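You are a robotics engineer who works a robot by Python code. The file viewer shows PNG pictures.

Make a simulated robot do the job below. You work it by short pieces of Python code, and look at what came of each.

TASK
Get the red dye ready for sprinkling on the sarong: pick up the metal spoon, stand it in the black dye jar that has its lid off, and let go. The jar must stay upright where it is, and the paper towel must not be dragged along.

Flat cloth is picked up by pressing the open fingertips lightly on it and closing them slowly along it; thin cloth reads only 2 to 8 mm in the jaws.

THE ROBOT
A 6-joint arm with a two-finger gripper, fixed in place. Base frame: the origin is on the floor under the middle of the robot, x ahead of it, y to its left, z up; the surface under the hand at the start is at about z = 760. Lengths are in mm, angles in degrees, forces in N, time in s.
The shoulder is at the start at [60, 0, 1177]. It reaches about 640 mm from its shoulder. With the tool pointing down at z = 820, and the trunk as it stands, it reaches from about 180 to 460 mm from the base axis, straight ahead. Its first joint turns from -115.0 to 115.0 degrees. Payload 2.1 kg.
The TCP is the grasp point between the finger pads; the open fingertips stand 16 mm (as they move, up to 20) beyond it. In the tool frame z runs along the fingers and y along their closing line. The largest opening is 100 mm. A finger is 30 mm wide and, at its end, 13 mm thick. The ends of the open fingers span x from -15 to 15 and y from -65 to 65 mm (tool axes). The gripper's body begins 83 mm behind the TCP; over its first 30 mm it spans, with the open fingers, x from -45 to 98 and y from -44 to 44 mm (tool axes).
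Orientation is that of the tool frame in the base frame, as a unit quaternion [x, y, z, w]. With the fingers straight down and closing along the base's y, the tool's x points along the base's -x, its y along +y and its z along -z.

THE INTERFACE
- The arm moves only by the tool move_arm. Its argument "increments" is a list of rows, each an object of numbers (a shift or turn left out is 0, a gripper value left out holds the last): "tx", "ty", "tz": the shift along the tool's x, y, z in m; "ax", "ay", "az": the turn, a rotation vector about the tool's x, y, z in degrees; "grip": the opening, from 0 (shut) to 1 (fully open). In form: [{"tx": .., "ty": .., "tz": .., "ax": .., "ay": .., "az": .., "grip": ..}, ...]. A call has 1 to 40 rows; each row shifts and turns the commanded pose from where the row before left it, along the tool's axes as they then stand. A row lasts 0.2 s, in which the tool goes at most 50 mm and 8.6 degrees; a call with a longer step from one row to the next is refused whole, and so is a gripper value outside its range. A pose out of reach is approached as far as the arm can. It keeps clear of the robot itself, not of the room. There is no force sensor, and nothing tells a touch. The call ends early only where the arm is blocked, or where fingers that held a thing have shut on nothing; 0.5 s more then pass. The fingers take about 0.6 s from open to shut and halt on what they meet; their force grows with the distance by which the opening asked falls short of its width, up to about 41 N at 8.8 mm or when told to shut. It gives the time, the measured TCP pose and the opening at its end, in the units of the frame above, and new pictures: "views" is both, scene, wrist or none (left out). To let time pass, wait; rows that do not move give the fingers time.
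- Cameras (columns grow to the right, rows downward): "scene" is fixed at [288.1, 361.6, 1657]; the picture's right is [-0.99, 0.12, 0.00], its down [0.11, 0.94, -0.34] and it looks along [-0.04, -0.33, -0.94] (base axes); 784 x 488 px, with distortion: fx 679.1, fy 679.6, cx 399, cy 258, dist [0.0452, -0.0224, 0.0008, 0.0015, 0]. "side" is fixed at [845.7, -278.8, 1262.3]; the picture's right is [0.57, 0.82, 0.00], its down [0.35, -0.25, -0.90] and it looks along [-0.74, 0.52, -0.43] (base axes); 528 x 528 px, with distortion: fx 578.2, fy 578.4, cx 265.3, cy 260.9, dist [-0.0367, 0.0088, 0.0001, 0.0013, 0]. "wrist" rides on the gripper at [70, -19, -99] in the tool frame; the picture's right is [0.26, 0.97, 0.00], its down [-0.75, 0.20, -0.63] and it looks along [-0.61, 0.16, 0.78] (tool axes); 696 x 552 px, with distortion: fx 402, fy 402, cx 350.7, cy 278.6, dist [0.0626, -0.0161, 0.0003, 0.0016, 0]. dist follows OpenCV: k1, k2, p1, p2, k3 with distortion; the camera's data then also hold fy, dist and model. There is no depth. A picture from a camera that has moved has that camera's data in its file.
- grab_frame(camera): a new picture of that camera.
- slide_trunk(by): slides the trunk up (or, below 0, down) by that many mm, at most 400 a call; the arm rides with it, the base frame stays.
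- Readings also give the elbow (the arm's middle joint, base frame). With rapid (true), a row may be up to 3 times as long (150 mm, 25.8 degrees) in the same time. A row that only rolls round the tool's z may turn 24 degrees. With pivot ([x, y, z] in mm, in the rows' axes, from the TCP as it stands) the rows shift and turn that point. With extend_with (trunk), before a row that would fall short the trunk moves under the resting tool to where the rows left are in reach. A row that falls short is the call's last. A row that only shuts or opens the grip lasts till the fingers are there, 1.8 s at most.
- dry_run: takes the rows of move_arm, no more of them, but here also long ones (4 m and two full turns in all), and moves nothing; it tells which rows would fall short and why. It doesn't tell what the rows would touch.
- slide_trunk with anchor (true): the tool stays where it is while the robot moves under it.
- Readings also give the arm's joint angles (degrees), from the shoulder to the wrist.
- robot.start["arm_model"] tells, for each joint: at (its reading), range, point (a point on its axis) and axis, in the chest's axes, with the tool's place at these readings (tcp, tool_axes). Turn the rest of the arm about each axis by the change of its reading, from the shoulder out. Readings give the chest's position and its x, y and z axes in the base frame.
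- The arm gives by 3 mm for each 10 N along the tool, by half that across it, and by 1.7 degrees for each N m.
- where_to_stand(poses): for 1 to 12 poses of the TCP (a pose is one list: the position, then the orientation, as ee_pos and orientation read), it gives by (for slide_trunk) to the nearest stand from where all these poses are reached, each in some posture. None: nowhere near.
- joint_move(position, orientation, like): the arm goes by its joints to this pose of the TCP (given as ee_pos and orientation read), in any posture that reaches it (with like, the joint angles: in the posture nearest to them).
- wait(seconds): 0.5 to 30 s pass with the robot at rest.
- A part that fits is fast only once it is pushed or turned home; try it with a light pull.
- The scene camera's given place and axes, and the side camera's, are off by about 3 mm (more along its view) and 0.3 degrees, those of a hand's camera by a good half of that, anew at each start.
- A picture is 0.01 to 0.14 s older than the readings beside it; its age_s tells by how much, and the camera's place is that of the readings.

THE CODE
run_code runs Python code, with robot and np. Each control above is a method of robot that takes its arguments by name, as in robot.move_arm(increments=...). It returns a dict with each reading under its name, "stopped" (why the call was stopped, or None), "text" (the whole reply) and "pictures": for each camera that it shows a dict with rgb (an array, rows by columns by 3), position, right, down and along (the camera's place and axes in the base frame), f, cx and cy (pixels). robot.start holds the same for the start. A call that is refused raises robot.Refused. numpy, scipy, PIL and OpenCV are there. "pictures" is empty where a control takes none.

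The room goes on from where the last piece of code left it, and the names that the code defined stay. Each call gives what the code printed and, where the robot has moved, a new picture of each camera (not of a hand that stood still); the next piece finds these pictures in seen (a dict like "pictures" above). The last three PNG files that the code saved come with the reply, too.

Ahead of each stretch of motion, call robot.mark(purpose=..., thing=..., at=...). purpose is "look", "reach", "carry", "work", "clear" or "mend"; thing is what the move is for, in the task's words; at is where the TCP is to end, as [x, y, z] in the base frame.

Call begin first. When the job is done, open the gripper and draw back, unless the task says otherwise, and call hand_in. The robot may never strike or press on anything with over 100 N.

Request:
begin()

```text
The code runs in /workdir/runs/start0.
t: 0.0
ee_pos: [333.6, 124.5, 1122.6]
orientation: [0.0, 1.0, 0.001, 0.0]
opening: 99.8
joint angles: [-24.2, 18.8, 0.0, 88.3, 0.0, 72.9, 24.2]
elbow: [150.0, 42.0, 1375.8]
trunk travel left (down, up): [-812.0, 178.0]
chest position: [-1.4, 0.3, 1175.7]
chest axes: [[1.0, 0.0004, 0.0], [-0.0004, 1.0, -0.0002], [0.0, 0.0002, 1.0]]
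at 0 s; pictures: scene, wrist, side
```

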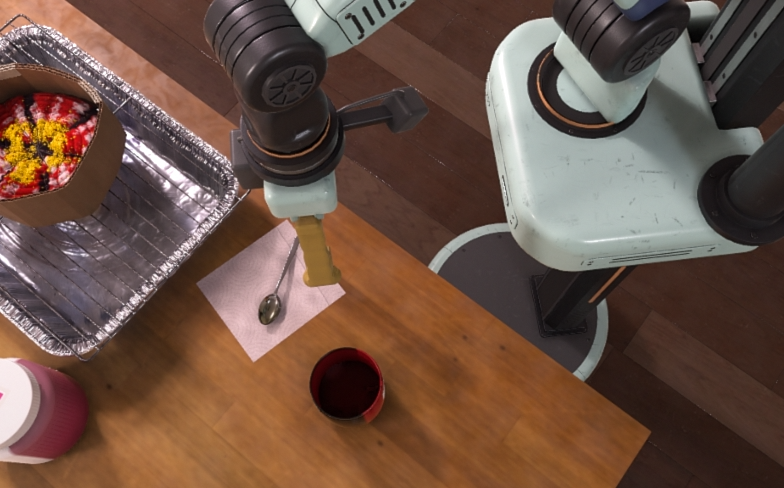

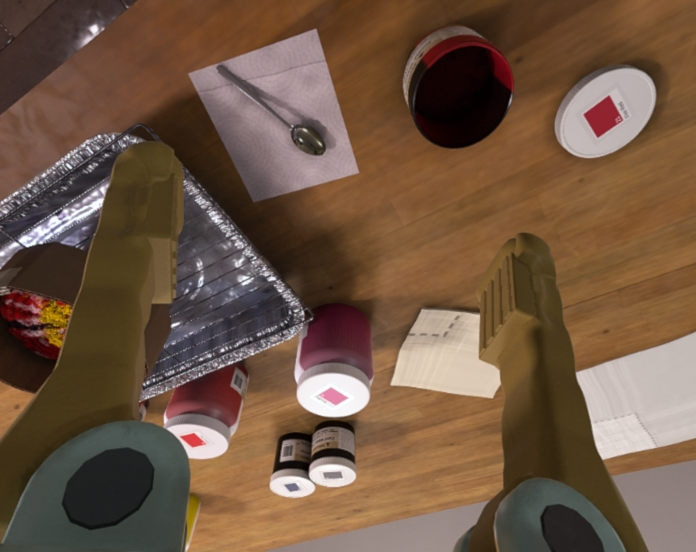

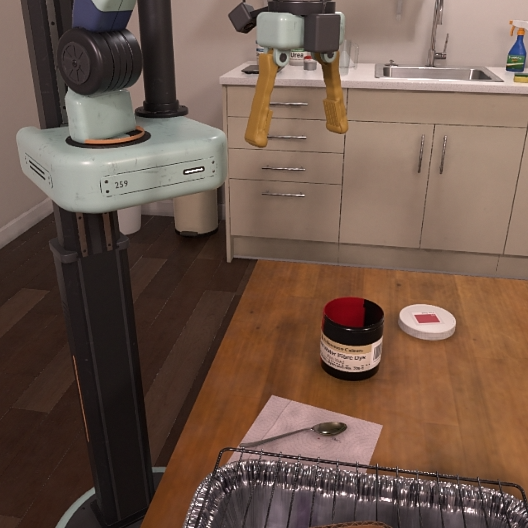

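```python
import cv2, json
from PIL import Image
s=robot.start
print(s.keys())
print(s['arm_model'])
for k,v in s['pictures'].items():
    print(k,{a:(b if a!='rgb' else b.shape) for a,b in v.items()})
def crop(p,box,sc,name):
    im=Image.fromarray(p['rgb'].astype(np.uint8)).crop(box)
    im=im.resize((im.width*sc,im.height*sc),Image.BICUBIC); im.save(name)
P=s['pictures']
crop(P['scene'],(180,200,420,440),4,'a.png')
crop(P['wrist'],(170,10,540,210),3,'b.png')
crop(P['side'],(220,280,420,480),5,'c.png')
```

```text
dict_keys(['stopped', 'text', 't', 'ee_pos', 'orientation', 'opening', 'joint angles', 'elbow', 'trunk travel left (down, up)', 'chest position', 'chest axes', 'pictures', 'arm_model'])
{'at': [-24.19, 18.78, 0.0, 88.32, 0.0, 72.9, 24.16], 'range': [[-112.0, 112.0], [-18.0, 155.0], [0.0, 0.0], [2.0, 147.0], [-164.0, 164.0], [-115.0, 115.0], [-172.0, 172.0]], 'point': [[60.0, -0.2, -100.0], [60.0, -0.3, 0.0], [79.2, 8.4, 62.1], [150.0, 40.1, 197.2], [214.3, 69.0, 206.9], [333.8, 122.7, 166.6], [333.8, 122.7, 96.6]], 'axis': [[0.0, 0.0002, -1.0], [-0.4097, 0.9122, 0.0002], [0.0, 0.0, 0.0], [-0.4097, 0.9122, 0.0002], [0.8719, 0.3916, -0.2939], [-0.4097, 0.9122, 0.0002], [0.0001, 0.0002, -1.0]], 'slides': [False, False, False, False, False, False, False], 'tcp': [333.8, 122.7, -53.4], 'tool_axes': [[-1.0, -0.0005, -0.0001], [-0.0005, 1.0, 0.0002], [0.0001, 0.0002, -1.0]]}
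scene {'position': array([ 288.1,  361.6, 1657. ]), 'right': array([-0.9933,  0.1156,  0.    ]), 'down': array([ 0.1089,  0.9353, -0.3367]), 'along': array([-0.0389, -0.3344, -0.9416]), 'f': 679.1, 'cx': 399.0, 'cy': 258.0, 'fy': 679.6, 'dist': array([ 0.0452, -0.0224,  0.0008,  0.0015,  0.    ]), 'model': 'radial', 'age_s': 0.108, 'rgb': (488, 784, 3)}
wrist {'position': array([ 265.1,  103.9, 1223.2]), 'right': array([-0.2589,  0.966 , -0.0014]), 'down': array([0.7505, 0.2021, 0.6292]), 'along': array([ 0.608 ,  0.1619, -0.7772]), 'f': 402.0, 'cx': 350.7, 'cy': 278.6, 'fy': 402.0, 'dist': array([ 0.0626, -0.0161,  0.0003,  0.0016,  0.    ]), 'model': 'radial', 'age_s': 0.096, 'rgb': (552, 696, 3)}
side {'position': array([ 845.7, -278.8, 1262.3]), 'right': array([0.5725, 0.8199, 0.    ]), 'down': array([ 0.3543, -0.2474, -0.9018]), 'along': array([-0.7394,  0.5163, -0.4321]), 'f': 578.2, 'cx': 265.3, 'cy': 260.9, 'fy': 578.4, 'dist': array([-0.0367,  0.0088,  0.0001,  0.0013,  0.    ]), 'model': 'radial', 'age_s': 0.108, 'rgb': (528, 528, 3)}
at 0 s; pictures: a.png, b.png, c.png
```

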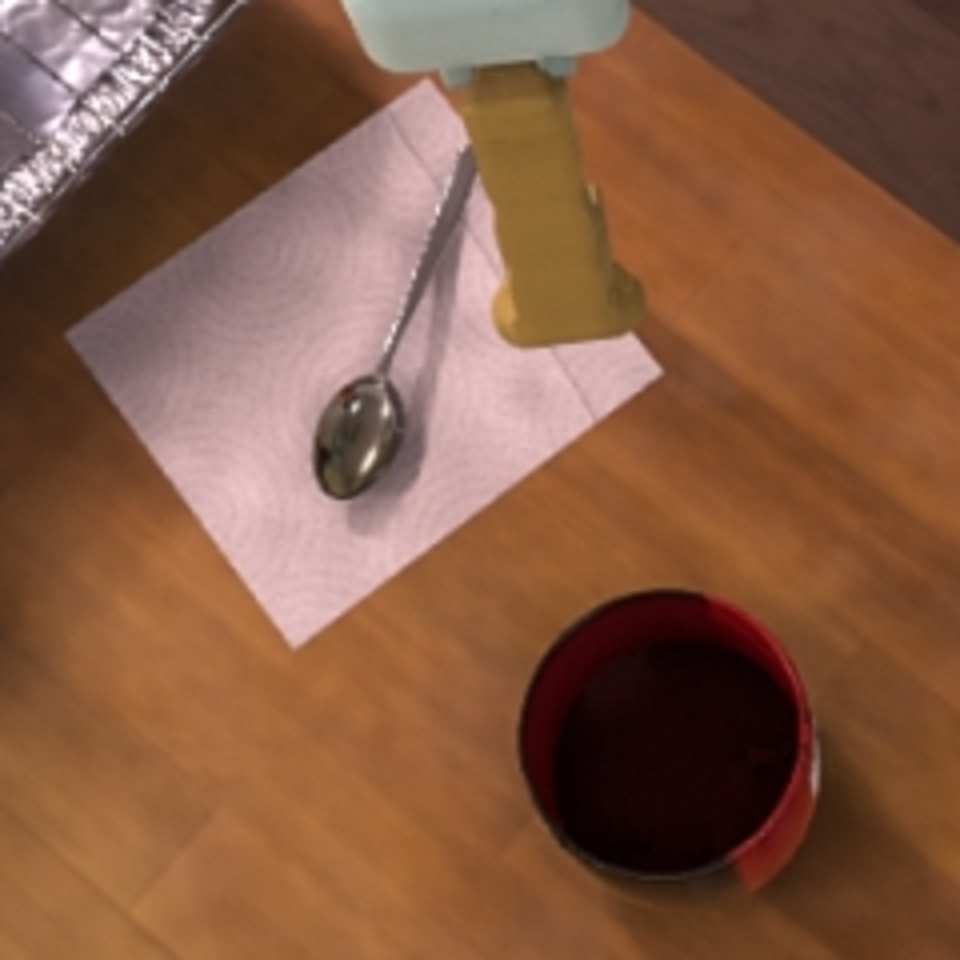

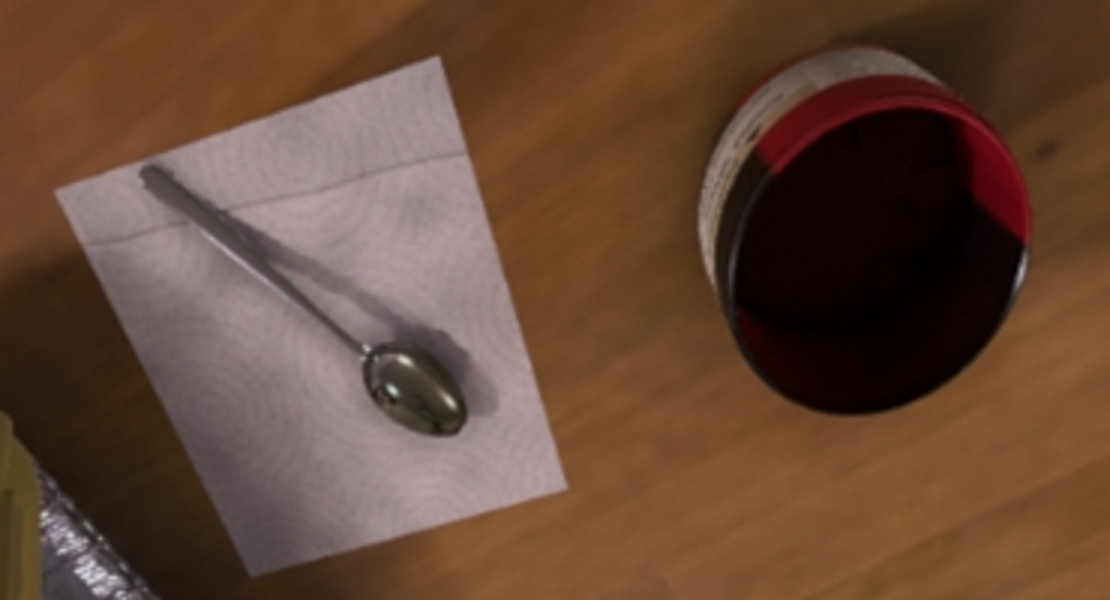

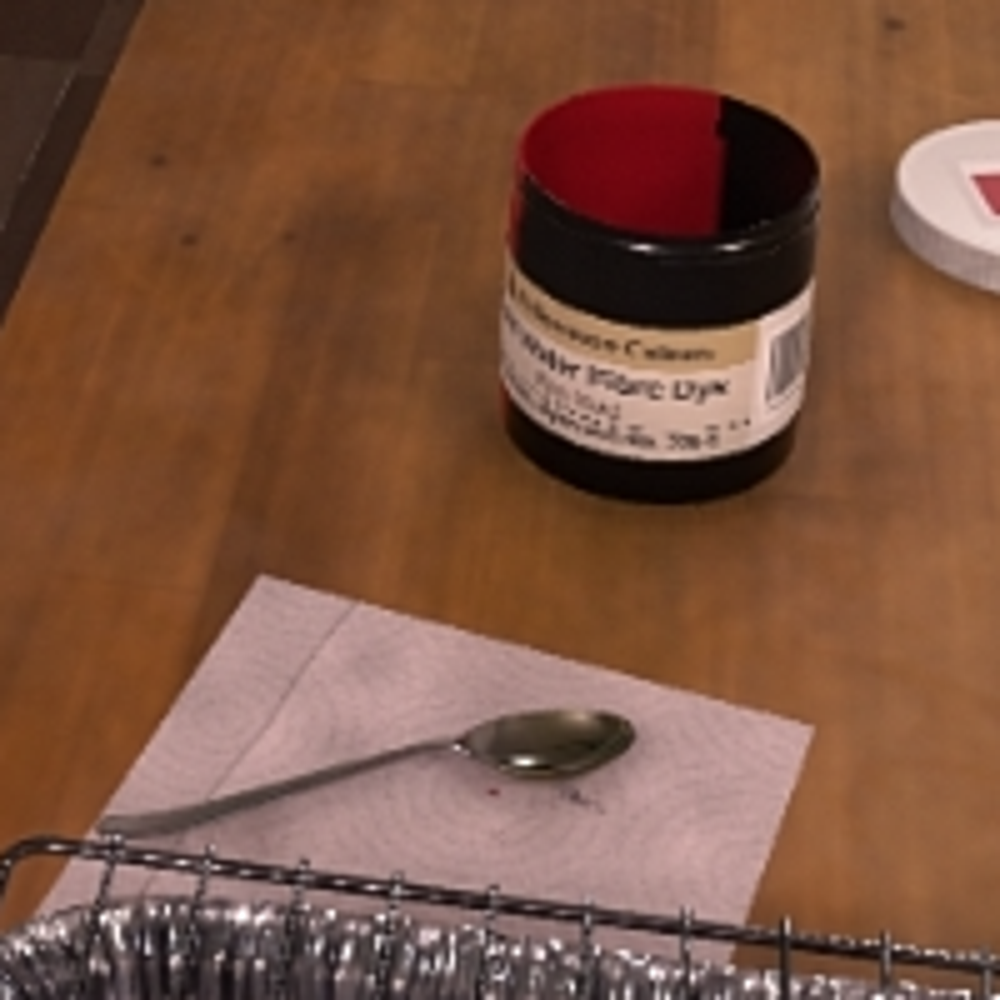

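```python
from scipy.spatial.transform import Rotation as Rot
from scipy.optimize import least_squares
def Kof(p): return np.array([[p['f'],0,p['cx']],[0,p.get('fy',p['f']),p['cy']],[0,0,1.]])
def Rof(p):
    M=np.array([p['right'],p['down'],p['along']],float); u,_,vt=np.linalg.svd(M); return u@vt
def ray(p,uv):
    x=cv2.undistortPoints(np.array([[uv]],float),Kof(p),np.array(p['dist'],float))[0,0]
    d=Rof(p).T@np.array([x[0],x[1],1]); return np.array(p['position'],float),d/np.linalg.norm(d)
def proj(p,X):
    X=np.atleast_2d(np.array(X,float)); Xc=(X-p['position'])@Rof(p).T
    return cv2.projectPoints(Xc,np.zeros(3),np.zeros(3),Kof(p),np.array(p['dist'],float))[0][:,0]
def onz(p,uv,z):
    o,d=ray(p,uv); return o+d*(z-o[2])/d[2]
def tri(obs):
    A=np.zeros((3,3));b=np.zeros(3)
    for p,uv in obs:
        o,d=ray(p,uv);M=np.eye(3)-np.outer(d,d);A+=M;b+=M@o
    X=np.linalg.solve(A,b)
    return X,[np.round(proj(p,X)[0]-uv,1) for p,uv in obs]
np.set_printoptions(precision=2,suppress=True)
S=lambda x,y:(P['scene'],(180+x/4-.5,200+y/4-.5))
W=lambda x,y:(P['wrist'],(170+x/3-.5,10+y/3-.5))
D=lambda x,y:(P['side'],(220+x/5-.5,280+y/5-.5))
pts={'c1':[S(664,372),W(439,55),D(260,574)],
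'c2':[S(295,651),W(568,488),D(813,727)],
'c3':[S(65,333),W(252,577)],
'c4':[S(429,77),W(54,190)],
'tip':[S(335,498),W(460,430),D(636,731)],
'neck':[S(382,374),W(365,350),D(458,744)],
'end':[W(144,169),D(99,826)]}
for k,o in pts.items():
    print(k,*tri(o)); print('   ',[onz(p,uv,760) for p,uv in o])
```

```text
c1 [332.67  86.46 760.23] [array([-1.8,  1.5]), array([ 0.4, -0.9]), array([-1.9, -0.5])]
    [array([330.07,  84.59, 760.  ]), array([333.48,  86.25, 760.  ]), array([334.83,  88.13, 760.  ])]
c2 [462.81 166.98 759.59] [array([-1.9,  0.7]), array([ 0.5, -1. ]), array([-1.3, -0.4])]
    [array([460.14, 166.38, 760.  ]), array([463.98, 166.73, 760.  ]), array([464.61, 167.52, 760.  ])]
c3 [532.01  49.11 768.95] [array([-0.3, -0.3]), array([ 0.4, -0.2])]
    [array([534.07,  46.51, 760.  ]), array([537.76,  47.53, 760.  ])]
c4 [402.14 -28.59 775.11] [array([-0.3, -0.3]), array([ 0.5, -0.3])]
    [array([403.76, -34.8 , 760.  ]), array([407.15, -33.51, 760.  ])]
tip [446.17 119.69 770.5 ] [array([-2.6,  1. ]), array([ 0.9, -1.1]), array([-2.2, -0.5])]
    [array([444.55, 115.89, 760.  ]), array([451.95, 119.27, 760.  ]), array([439.9 , 129.86, 760.  ])]
neck [426.56  79.35 772.55] [array([-1.5,  1.1]), array([ 0.4, -0.3]), array([-1.9, -0.4])]
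    [array([426.45,  74.02, 760.  ]), array([431.47,  78.27, 760.  ]), array([417.78,  90.04, 760.  ])]
end [392.2   -2.25 762.87] [array([1.2, 1.2]), array([-1.2, -0. ])]
    [array([392.19,  -4.16, 760.  ]), array([390.47,   0.53, 760.  ])]
at 0 s; pictures: none, as the robot has not moved
```

```python
rimS=[S(*a) for a in [(519,740),(530,680),(570,622),(620,596),(670,588),(720,598),(770,635),(800,680),(812,730),(803,790),(770,842),(720,874),(660,883),(600,869),(555,835),(527,785)]]
rimW=[W(*a) for a in [(724,285),(733,235),(765,178),(810,130),(860,103),(910,95),(960,105),(1005,145),(1028,200),(1030,255),(1010,315),(965,372),(910,405),(850,416),(795,404),(750,367),(730,325)]]
rimD=[D(*a) for a in [(518,155),(535,120),(590,91),(660,84),(730,94),(790,124),(821,170),(808,210),(760,241),(690,252),(620,244),(560,217),(527,187)]]
def fit(obs):
    def r(q): return [np.linalg.norm(onz(p,uv,q[2])[:2]-q[:2])-q[3] for p,uv in obs]
    o=least_squares(r,[340,220,850,45]); return o.x,np.std(o.fun)
for o in (rimS+rimW+rimD,rimS+rimD,rimW+rimD,rimS+rimW): print(fit(o))
foot=[D(*a) for a in [(508,432),(530,462),(580,490),(650,503),(720,499),(770,478),(794,447)]]
X=np.array([onz(p,uv,760) for p,uv in foot]);print(X)
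print(least_squares(lambda q:np.linalg.norm(X[:,:2]-q[:2],axis=1)-q[2],[340,220,45]).x)
crop(P['scene'],(0,0,330,400),3,'a.png')
im=P['scene']['rgb'][335:435,295:395].astype(float); im=(np.clip(im/80,0,1)**.6*255).astype(np.uint8)
im2=P['wrist']['rgb'][15:155,390:530].astype(float); im2=(np.clip(im2/80,0,1)**.6*255).astype(np.uint8)
Image.fromarray(np.hstack([cv2.resize(im,(700,700),interpolation=cv2.INTER_CUBIC),cv2.resize(im2,(700,700),interpolation=cv2.INTER_CUBIC)])).save('b.png')
```

```text
(array([338.57, 223.82, 845.48,  43.76]), np.float64(2.0008636319276847))
(array([337.4 , 224.05, 844.83,  44.01]), np.float64(2.233110081430734))
(array([340.33, 224.4 , 845.68,  43.84]), np.float64(1.2060933762199038))
(array([337.21, 222.84, 850.41,  43.1 ]), np.float64(1.4734873252639247))
[[323.44 185.14 760.  ]
 [338.23 180.99 760.  ]
 [356.43 184.07 760.  ]
 [372.28 196.25 760.  ]
 [382.27 213.66 760.  ]
 [383.35 232.12 760.  ]
 [376.68 248.28 760.  ]]
[340.33 224.73  43.39]
at 0 s; pictures: a.png, b.png
```

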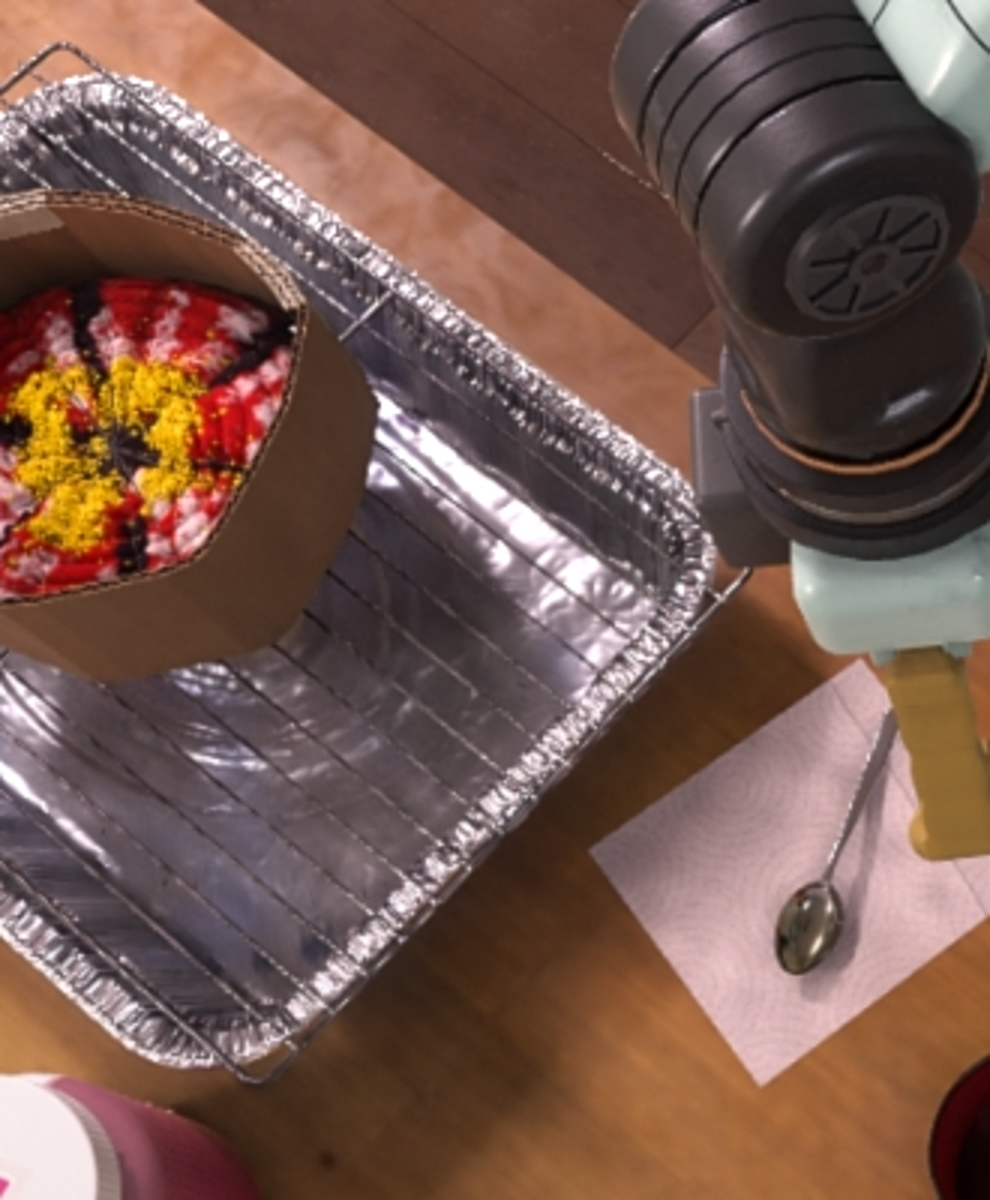

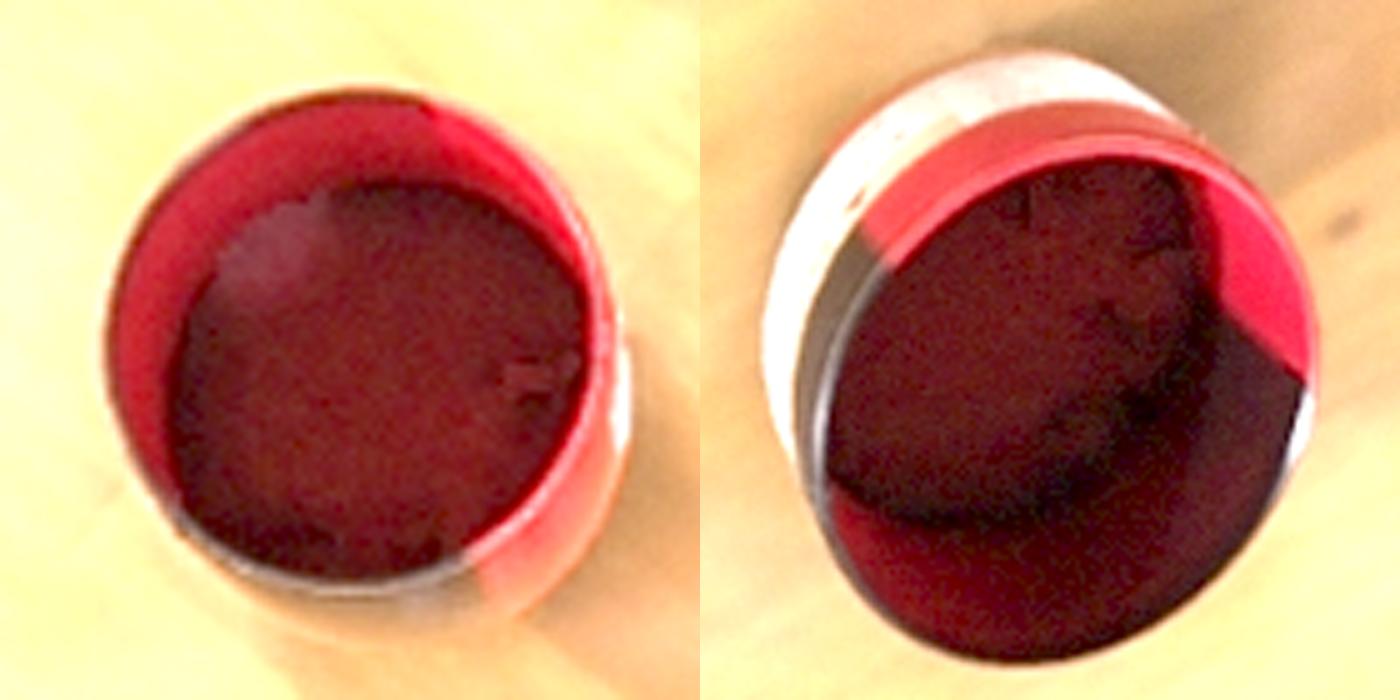

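```python
fs=[(P['scene'],(295+x/7-.5,335+y/7-.5)) for x,y in [(168,400),(185,310),(230,235),(330,188),(420,180),(500,206),(570,272)]]
fw=[(P['wrist'],(390+(x-700)/5-.5,15+y/5-.5)) for x,y in [(835,480),(900,515),(980,528),(1060,505),(1150,450),(1205,360),(1220,280),(1200,200)]]
for obs,rim in ((fs,rimS),(fw,rimW)):
    X=np.array([onz(p,uv,845) for p,uv in rim]); c=least_squares(lambda q:np.linalg.norm(X[:,:2]-q[:2],axis=1)-q[2],[340,220,45]).x
    print('rim',c)
    for ri in (40.5,42):
        o=least_squares(lambda q:[np.linalg.norm(onz(p,uv,q[0])[:2]-c[:2])-ri for p,uv in obs],[790]);print(ri,o.x,o.fun)
# rack corner
print(tri([(P['scene'],(250,190)),(P['wrist'],(141,124)),(P['side'],(223,450))]))
print(tri([(P['scene'],(85,360)),(P['wrist'],(313,316)),(P['side'],(523,487))]))
crop(P['wrist'],(205,50,345,170),8,'a.png')
crop(P['side'],(230,405,360,460),9,'b.png')
crop(P['scene'],(245,225,315,340),9,'c.png')
```

```text
rim [335.62 222.45  43.65]
40.5 [780.18] [-0.79 -0.01  1.31 -0.53 -0.31 -0.04 -0.03]
42 [771.44] [-1.26  0.01  1.62 -0.19 -0.18 -0.29 -0.88]
rim [340.12 224.11  43.49]
40.5 [781.33] [-0.8  -3.04 -2.84 -2.28  1.6   2.81  2.9   1.44]
42 [776.62] [-1.82 -3.48 -2.74 -1.9   2.01  2.94  2.67  0.7 ]
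(array([444.03, -54.63, 824.47]), [array([-1.5, -0.3]), array([ 2.3, -0.5]), array([-1.8, -0.5])])
(array([654.13, 154.51, 825.41]), [array([-2.4,  1.3]), array([0.5, 0.3]), array([-3.9,  0. ])])
at 0 s; pictures: a.png, b.png, c.png
```

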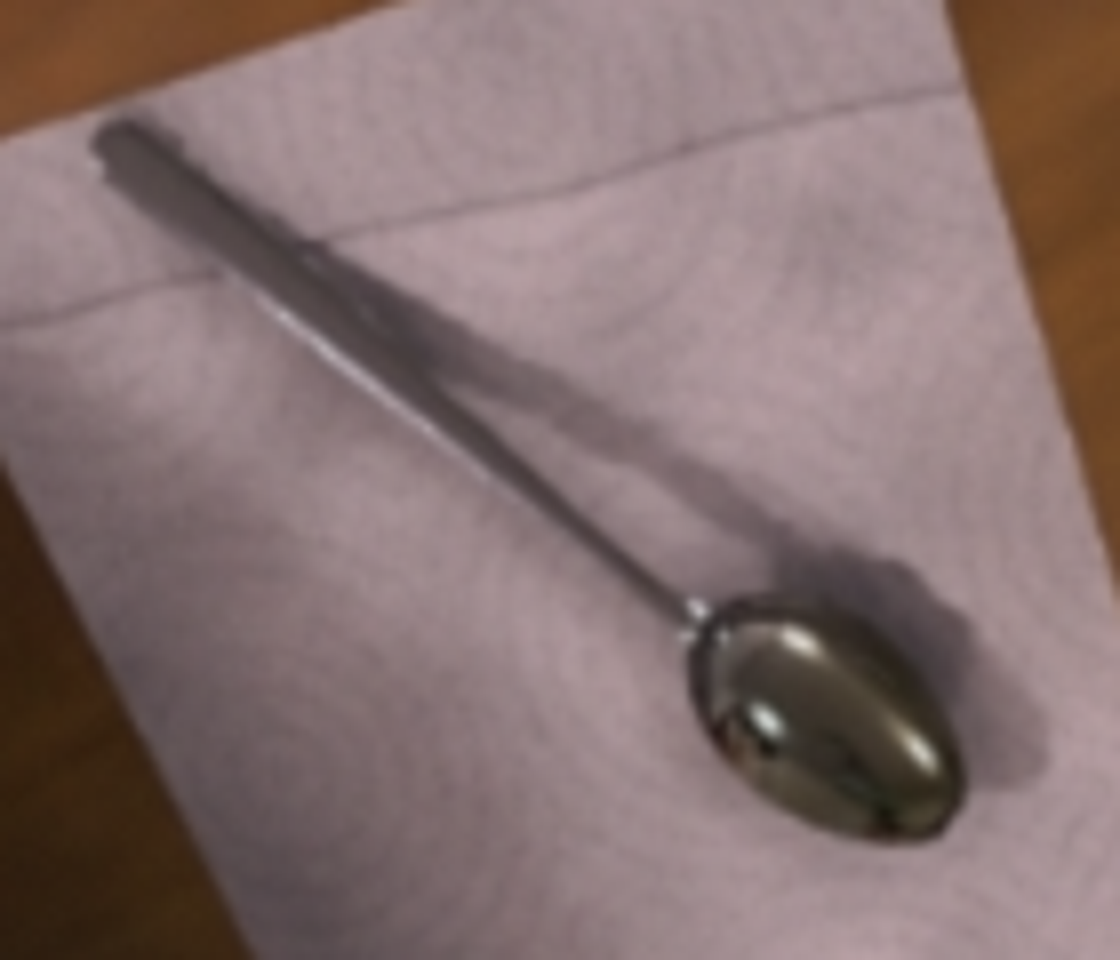

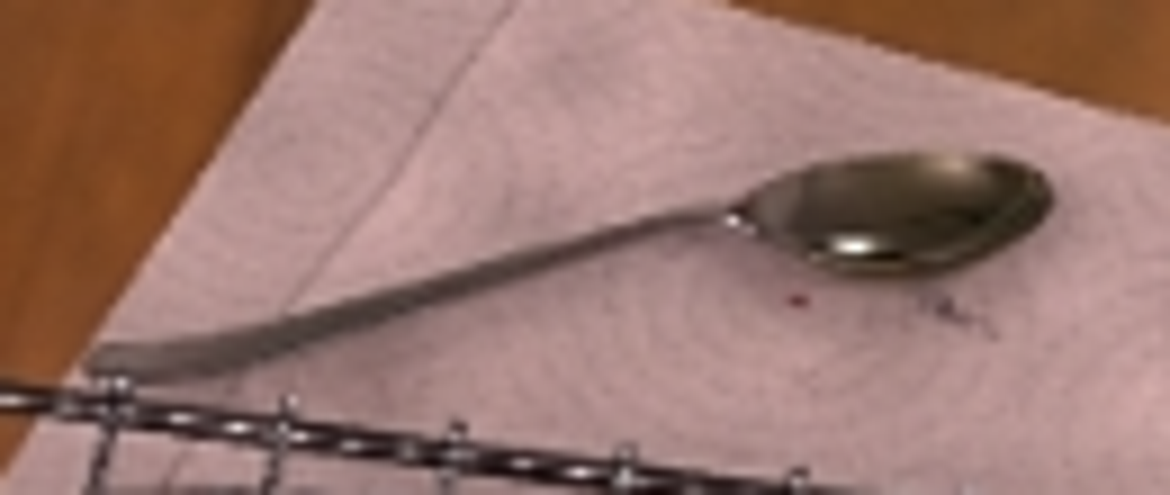

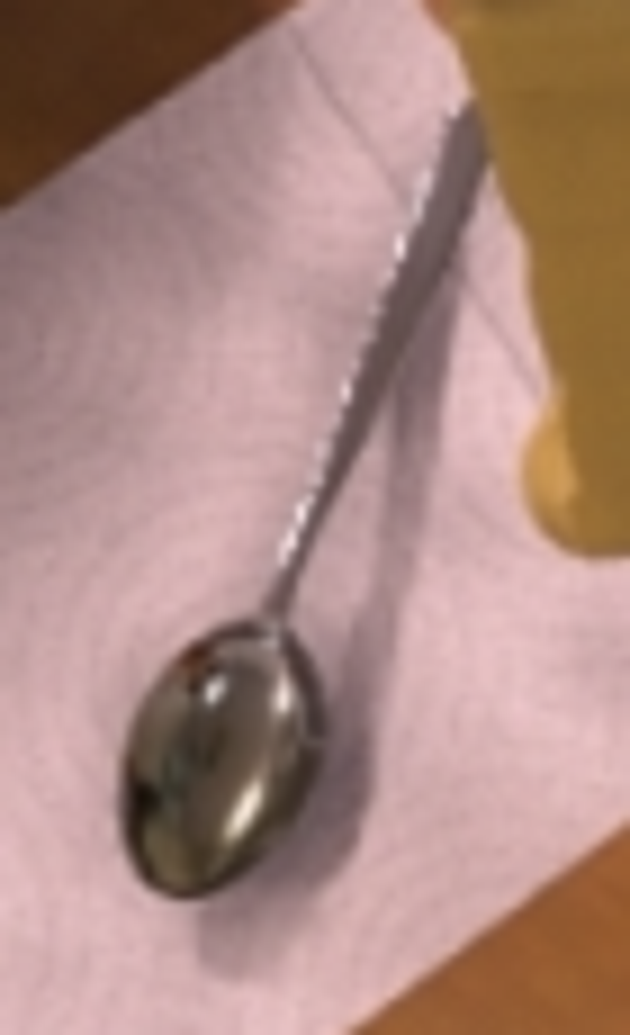

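```python
E=np.array([392.2,-2.25]);T=np.array([447.3,120.2]);d2=(T-E)/np.linalg.norm(T-E);print(d2,np.linalg.norm(T-E))
print(tri([W(460,430),D(636,731)]),tri([W(365,350),D(458,744)]))
n3=np.array([d2[1],-d2[0],0])
def onplane(p,uv,X0,n):
    o,d=ray(p,uv);return o+d*((X0-o)@n)/(d@n)
for x,y in [(90,360),(150,362),(200,357),(250,345),(300,331),(400,300),(500,266),(600,236),(680,215),(730,214),(1055,197)]:
    X=onplane(P['side'],(230+x/9-.5,405+y/9-.5),np.r_[E,760],n3);print(round((X[:2]-E)@d2,1),X)
def avg(cam,n=6):
    fr=[robot.grab_frame(camera=cam)['pictures'][cam] for _ in range(n)]
    p=dict(fr[-1]);p['rgb']=np.mean([f['rgb'].astype(float) for f in fr],0).round().astype(np.uint8);return p
crop(P['side'],(220,0,370,160),6,'a.png')
crop(P['wrist'],(440,210,620,450),4,'b.png')
crop(P['wrist'],(60,120,240,360),4,'c.png')
```

```text
[0.41 0.91] 134.2758820488624
(array([448.29, 119.86, 770.86]), [array([0.7, 0.8]), array([-0.9,  0.2])]) (array([427.76,  79.91, 772.28]), [array([0.8, 0.9]), array([-1. ,  0.1])])
1.7 [392.91  -0.67 762.85]
9.8 [396.24   6.72 761.1 ]
16.6 [399.03  12.93 760.81]
23.5 [401.84  19.16 761.75]
30.3 [404.65  25.41 763.05]
44.1 [410.28  37.93 766.18]
57.8 [415.93  50.48 769.84]
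71.6 [421.59  63.06 772.79]
82.7 [426.14  73.17 774.62]
89.7 [429.02  79.57 773.63]
136.0 [448.02 121.81 768.89]
at 0 s; pictures: a.png, b.png, c.png
```

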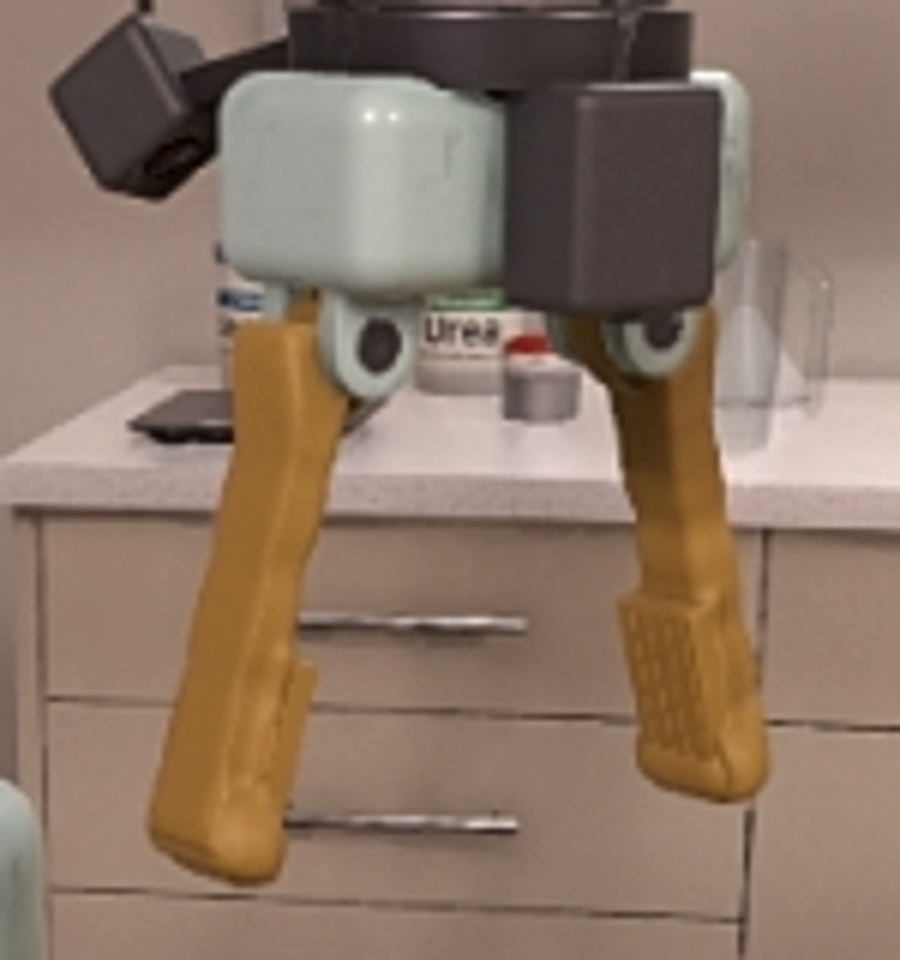

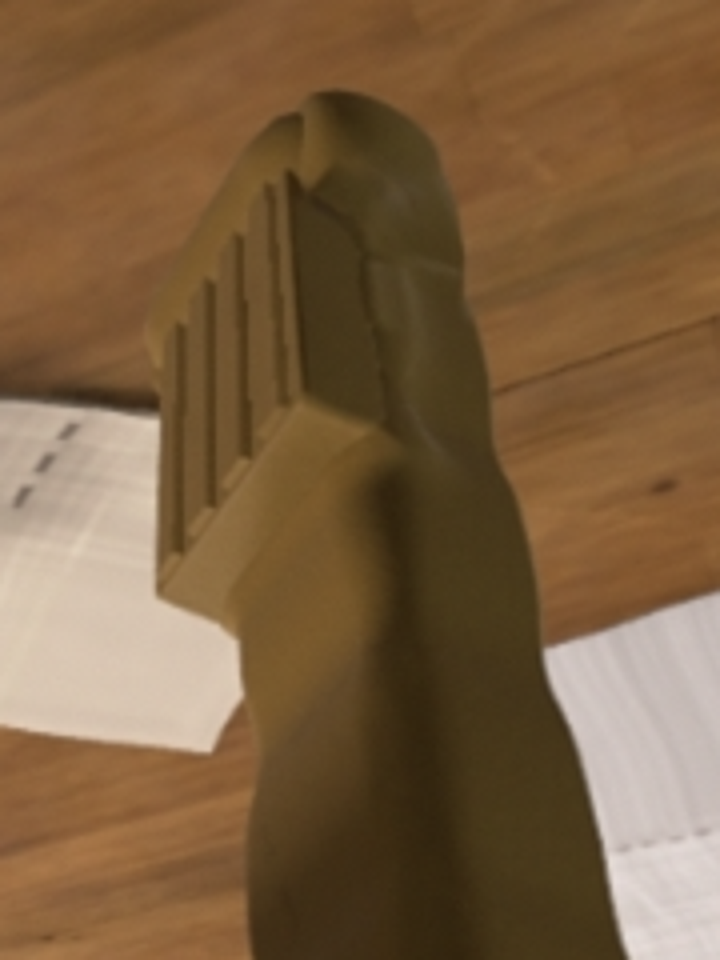

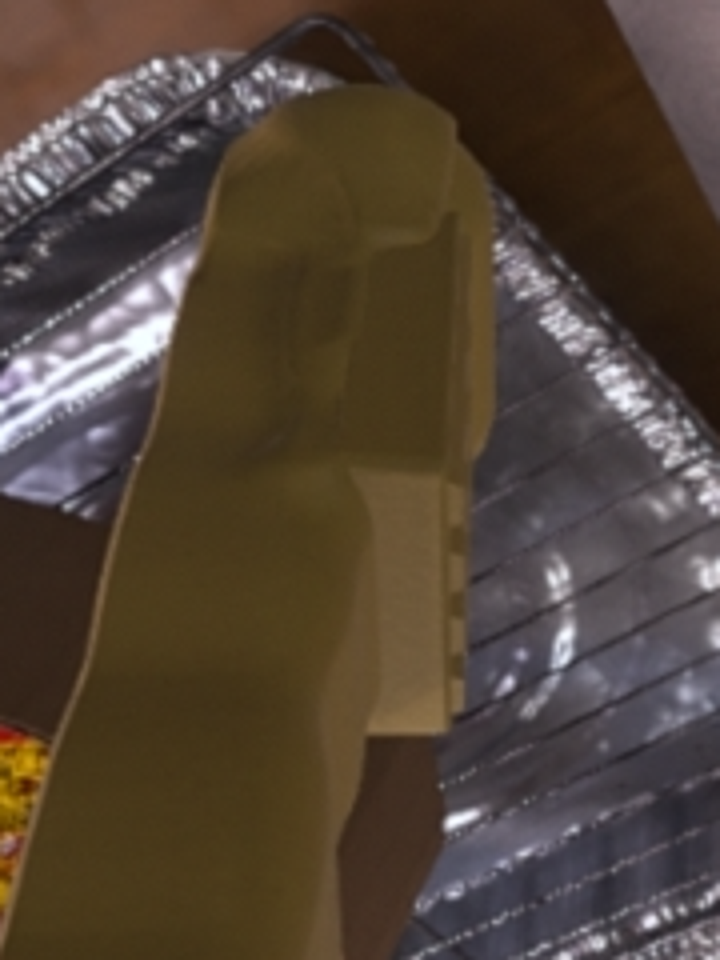

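```python
from scipy.spatial.transform import Slerp
UP=np.array([0,0,1.])
def toolR(head,tilt):
    # head: heading of the spoon (handle -> bowl); tilt>0: fingers point toward the bowl
    d=np.array([np.cos(np.radians(head)),np.sin(np.radians(head)),0]);t=np.radians(tilt)
    z=np.sin(t)*d-np.cos(t)*UP; x=-(np.cos(t)*d+np.sin(t)*UP)
    return Rot.from_matrix(np.c_[x,np.cross(z,x),z])
def rows_from(p0,R0,poses,grips=None):
    rows=[]
    for i,(p,R) in enumerate(poses):
        t=R0.inv().apply(p-p0)/1000;a=np.degrees((R0.inv()*R).as_rotvec())
        r=dict(tx=t[0],ty=t[1],tz=t[2],ax=a[0],ay=a[1],az=a[2]);r={k:float(v) for k,v in r.items()}
        if grips is not None and grips[i] is not None:r['grip']=float(grips[i])
        rows.append(r);p0,R0=p,R
    return rows
def ease(n):
    u=np.arange(1,n+1)/n;return u*u*(3-2*u)
def line(p0,R0,p1,R1,n):
    sl=Slerp([0,1],Rot.concatenate([R0,R1]));return [(p0+(p1-p0)*u,sl(u)) for u in ease(n)]
def pose(r): return np.array(r['ee_pos'],float),Rot.from_quat(r['orientation'])
H=np.degrees(np.arctan2(d2[1],d2[0]));print(H)
p0,R0=pose(s)
Rg=toolR(H,7);G=np.r_[E+56*d2,781]
pre=G+np.array([0,0,45])
J=np.array([340,224.3,845.])
for h2,t2 in [(130,-55),(145,-55),(160,-55),(175,-58)]:
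    dd=np.array([np.cos(np.radians(h2)),np.sin(np.radians(h2)),0])
    Rj=toolR(h2,t2);pj=J-dd*18+UP*8
    ps=line(p0,R0,pre,Rg,6)+[(G,Rg),(G+UP*60,Rg)]+line(G+UP*60,Rg,pj+UP*95,Rj,10)+[(pj+UP*45,Rj),(pj,Rj),(pj-UP*15,Rj)]
    print(h2,t2,robot.dry_run(increments=rows_from(p0,R0,ps))['text'])
```

```text
65.77322747873684
130 -55 would fall short: row 20, 21 (row 20: the arm would meet the robot's body; short by 31.0 mm and 0.0 degrees; the last pose is in reach with the trunk moved by -150.0 mm; with extend_with the robot looks for a place from which the rows are in reach)
145 -55 every row is in reach
160 -55 every row is in reach
175 -58 every row is in reach
at 0 s; pictures: scene, wrist, side
```

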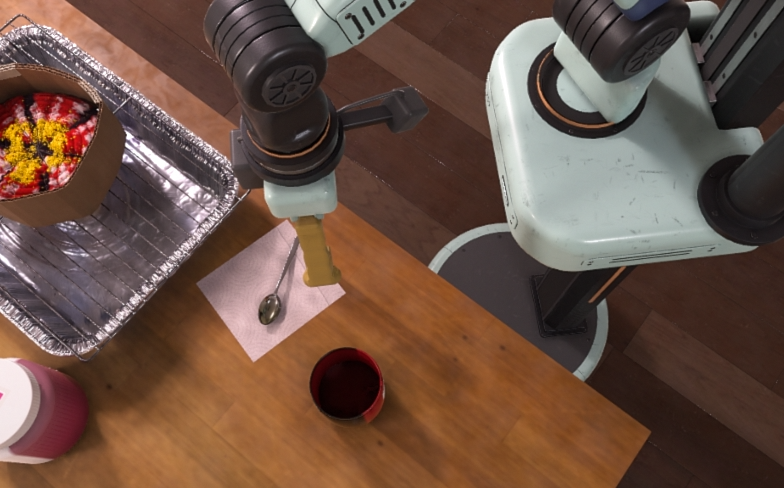

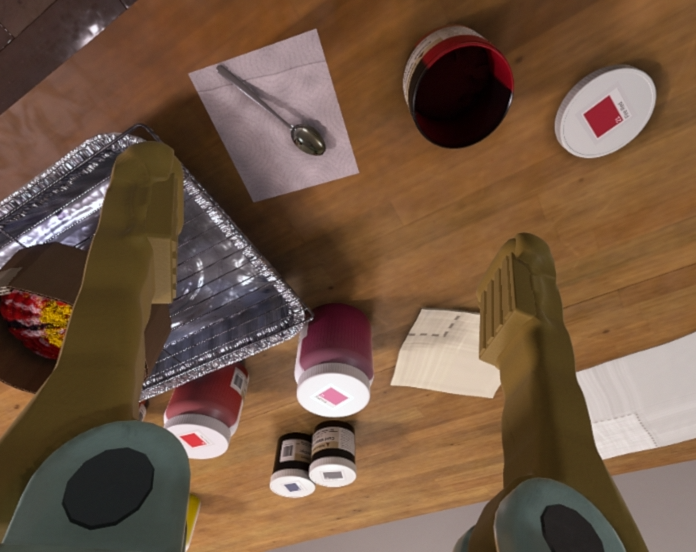

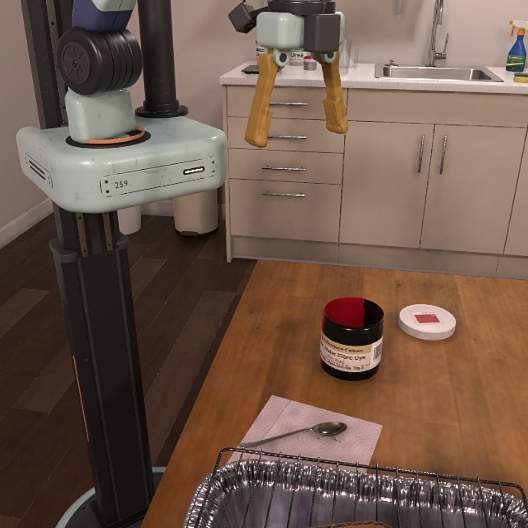

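```python
A0={c:avg(c,4) for c in ('scene','side','wrist')}
Rg=toolR(H,6);G=np.r_[E+57*d2,781]
pre=G+UP*25
robot.mark(purpose='reach',thing='metal spoon',at=[float(v) for v in G])
n=14
ps=line(p0,R0,pre,Rg,n)
gr=[max(.2,1-.8*(i+1)/9) for i in range(n)]
r=robot.move_arm(increments=rows_from(p0,R0,ps,gr));print(r['text'],pre,Rg.as_quat())
r1=r
A1={c:avg(c,4) for c in ('scene','side','wrist')}
crop(A1['side'],(230,360,370,470),8,'a.png')
crop(A1['wrist'],(200,80,520,400),3,'b.png')
```

```text
t: 3.4
ee_pos: [416.9, 47.5, 807.2]
orientation: [-0.543, 0.838, 0.027, 0.044]
opening: 20.4
joint angles: [-4.4, 79.9, 0.0, 70.2, 11.4, 27.3, -71.5]
elbow: [279.9, 16.6, 1183.5]
joints allow a turn about the tool's z of: [240.0, -100.0]
trunk travel left (down, up): [-812.0, 178.0]
chest position: [-1.4, 0.3, 1175.7]
chest axes: [[1.0, 0.0, 0.0], [0.0, 1.0, -0.0002], [0.0, 0.0002, 1.0]] [415.59  49.73 806.  ] [-0.54  0.84  0.03  0.04]
at 3 s; pictures: scene, wrist, side, a.png, b.png
```

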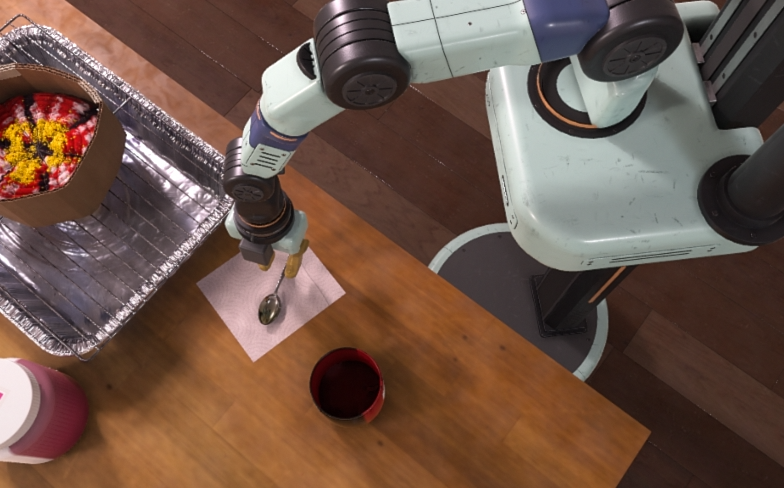

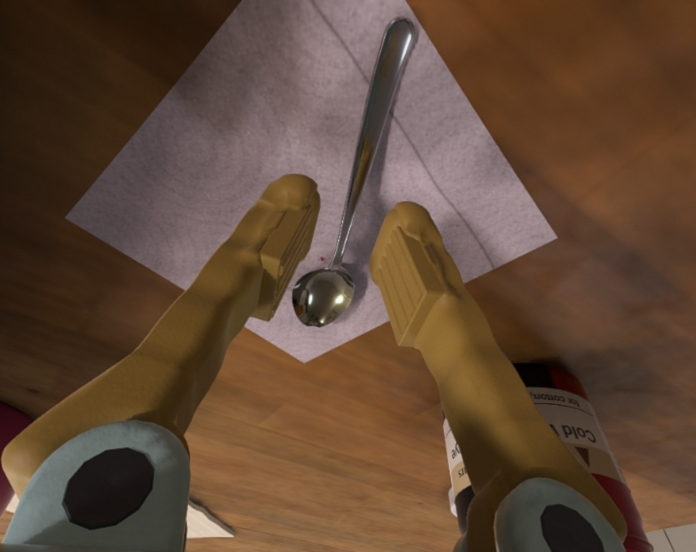

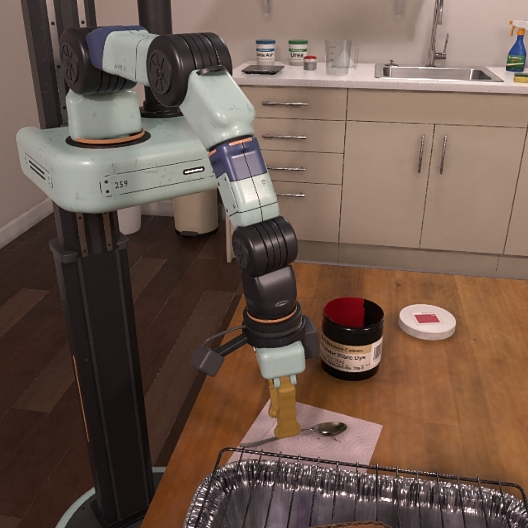

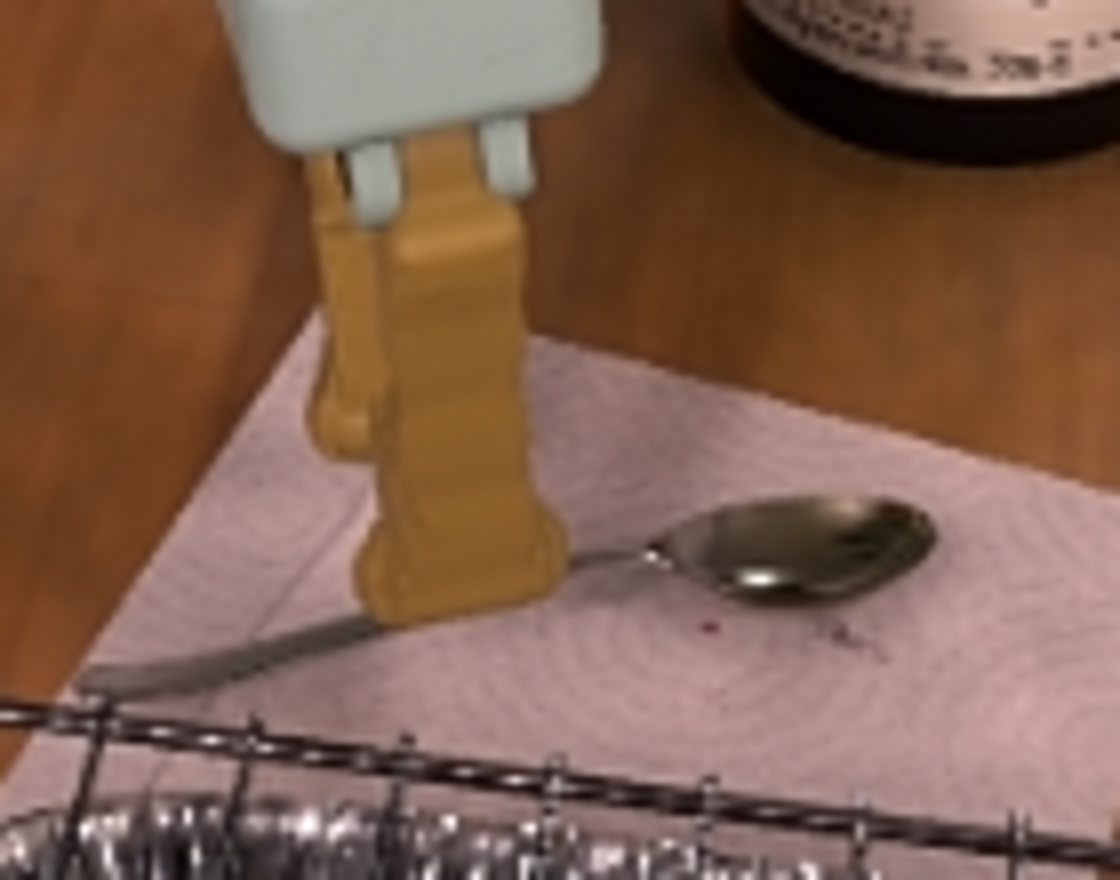

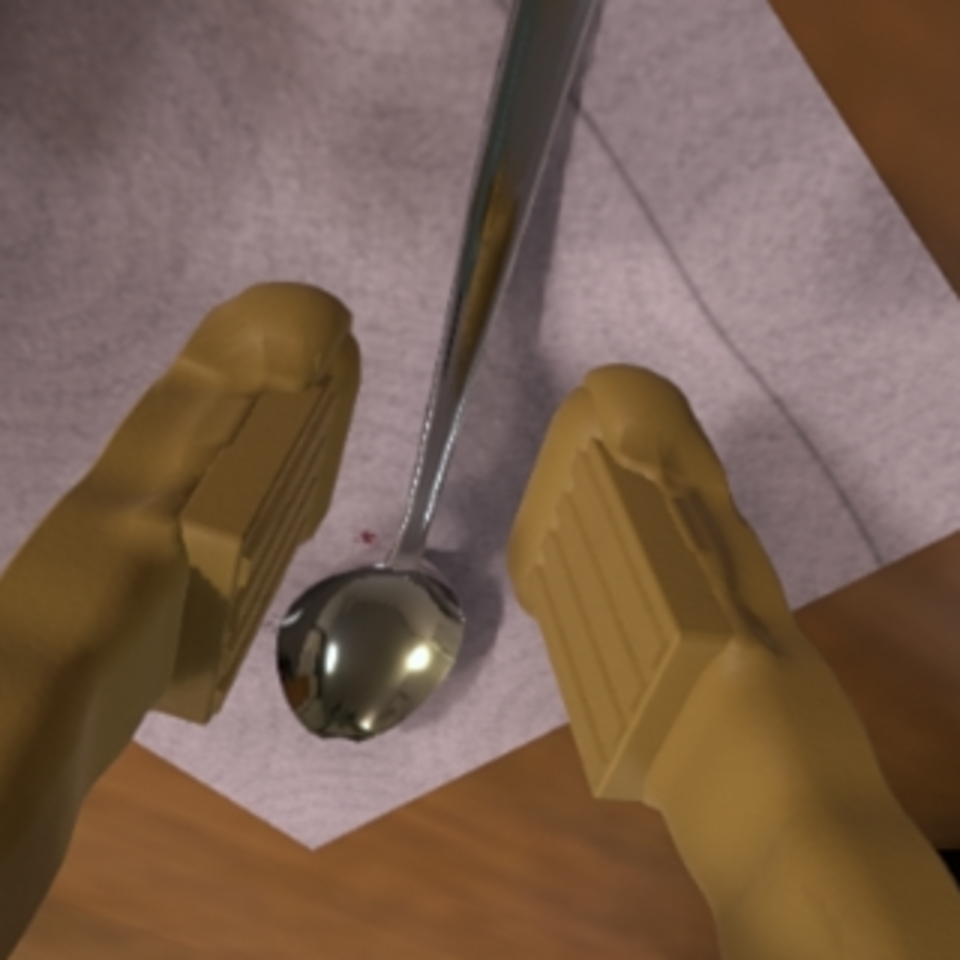

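```python
am=s['arm_model']
def fk(r):
    q=np.array(r['joint angles'])-am['at'];p=np.array(am['tcp'],float);R=Rot.from_matrix(np.array(am['tool_axes']).T)
    for i in range(6,-1,-1):
        ax=np.array(am['axis'][i]);
        if not ax.any():continue
        Q=Rot.from_rotvec(ax/np.linalg.norm(ax)*np.radians(q[i]));c=np.array(am['point'][i]);p=c+Q.apply(p-c);R=Q*R
    C=np.array(r['chest axes']).T
    return C@p+r['chest position'],Rot.from_matrix(C)*R
for rr,A in ((s,A0),(r1,A1)):
    p,R=pose(rr);print(fk(rr)[0],p,R.inv().apply(A['wrist']['position']-p))
def sub(p,uv):
    g=cv2.cvtColor(p['rgb'],cv2.COLOR_RGB2BGR)[:,:,0].astype(np.float32)
    return tuple(cv2.cornerSubPix(g,np.array([[uv]],np.float32),(6,6),(1,1),(3,50,.001))[0,0])
W1=lambda x,y:(A1['wrist'],(x,y))
cs={'c1':[S(664,372),W(439,55),D(260,574),W1(557,237)],
'c2':[S(295,651),W(568,488),D(813,727),W1(304,363)],
'c3':[S(65,333),W(252,577),W1(65,217)]}
for k in cs:
    cs[k]=[(p,sub(p,uv)) for p,uv in cs[k]];print(k,[np.round(uv,1) for p,uv in cs[k]]);print(*tri(cs[k]));print('  wrist only',*tri([cs[k][1],cs[k][-1]]))
D1=lambda x,y:(A1['side'],(230+x/8-.5,360+y/8-.5))
W1c=lambda x,y:W1(200+x/3-.5,80+y/3-.5)
print('dot',tri([D1(711,627),W1c(367,538)]))
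print('neck',tri([D1(660,552),W1c(405,563)]))
print('tip',tri([D1(938,536),W1c(343,740)]))
print('end',tri([D1(76,680),W1(404,17)]))
p1,R1=pose(r1)
for uv,z in [((404,17),763),((334.5,267),773),((314,326),770),((366,147),768)]:
    X=onz(A1['wrist'],uv,z);print(X,R1.inv().apply(X-p1))
crop(A1['wrist'],(300,0,460,280),4,'a.png')
crop(A1['scene'],(240,230,330,335),9,'b.png')
```

```text
[ 332.39  123.2  1122.24] [ 333.6  124.5 1122.6] [  68.5   -20.4  -100.64]
[414.54  47.39 805.94] [416.9  47.5 807.2] [ 69.87 -19.26 -98.78]
c1 [array([345.5, 292.5], dtype=float32), array([315.7,  27.8], dtype=float32), array([271.7, 394.3], dtype=float32), array([557.4, 237.3], dtype=float32)]
[333.94  86.97 760.56] [array([-2.7,  1.8]), array([0.7, 0.9]), array([-1.3, -0.4]), array([ 9.1, -3.8])]
  wrist only [335.31  87.34 760.34] [array([0.8, 2.6]), array([ 5.1, -3.1])]
c2 [array([253.1, 361.9], dtype=float32), array([358.9, 172.4], dtype=float32), array([382.4, 425.2], dtype=float32), array([303.8, 362.8], dtype=float32)]
[464.18 166.57 761.05] [array([-3.1,  0.7]), array([-0.2,  0.3]), array([-1. , -0.9]), array([ 5. , -2.3])]
  wrist only [465.47 166.66 761.71] [array([-0.4,  1.5]), array([ 2.9, -1.1])]
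c3 [array([195.4, 283.1], dtype=float32), array([253.1, 202.1], dtype=float32), array([ 64. , 217.2], dtype=float32)]
[535.    47.49 765.26] [array([-1.4, -0.7]), array([-0.2, -0.2]), array([6.3, 1.1])]
  wrist only [536.58  47.16 764.68] [array([-0.5,  0.6]), array([ 2.9, -0. ])]
dot (array([438.4 ,  84.77, 762.82]), [array([ 0.1, -0.1]), array([-0.1, -0.4])])
neck (array([430.94,  80.19, 774.43]), [array([ 0., -0.]), array([-0. , -0.1])])
tip (array([449.7 , 120.52, 771.54]), [array([ 0.2, -0.6]), array([-0.5, -1.5])])
end (array([395.78,  -2.97, 766.36]), [array([ 0.1, -0. ]), array([ 0.1, -0.6])])
[395.68  -2.07 763.  ] [58.18 -0.78 38.41]
[431.26  81.47 773.  ] [-33.15   0.87  37.82]
[450.21 123.47 770.  ] [-78.67   0.75  45.55]
[411.03  32.09 768.  ] [20.42 -0.84 37.3 ]
at 3 s; pictures: a.png, b.png
```

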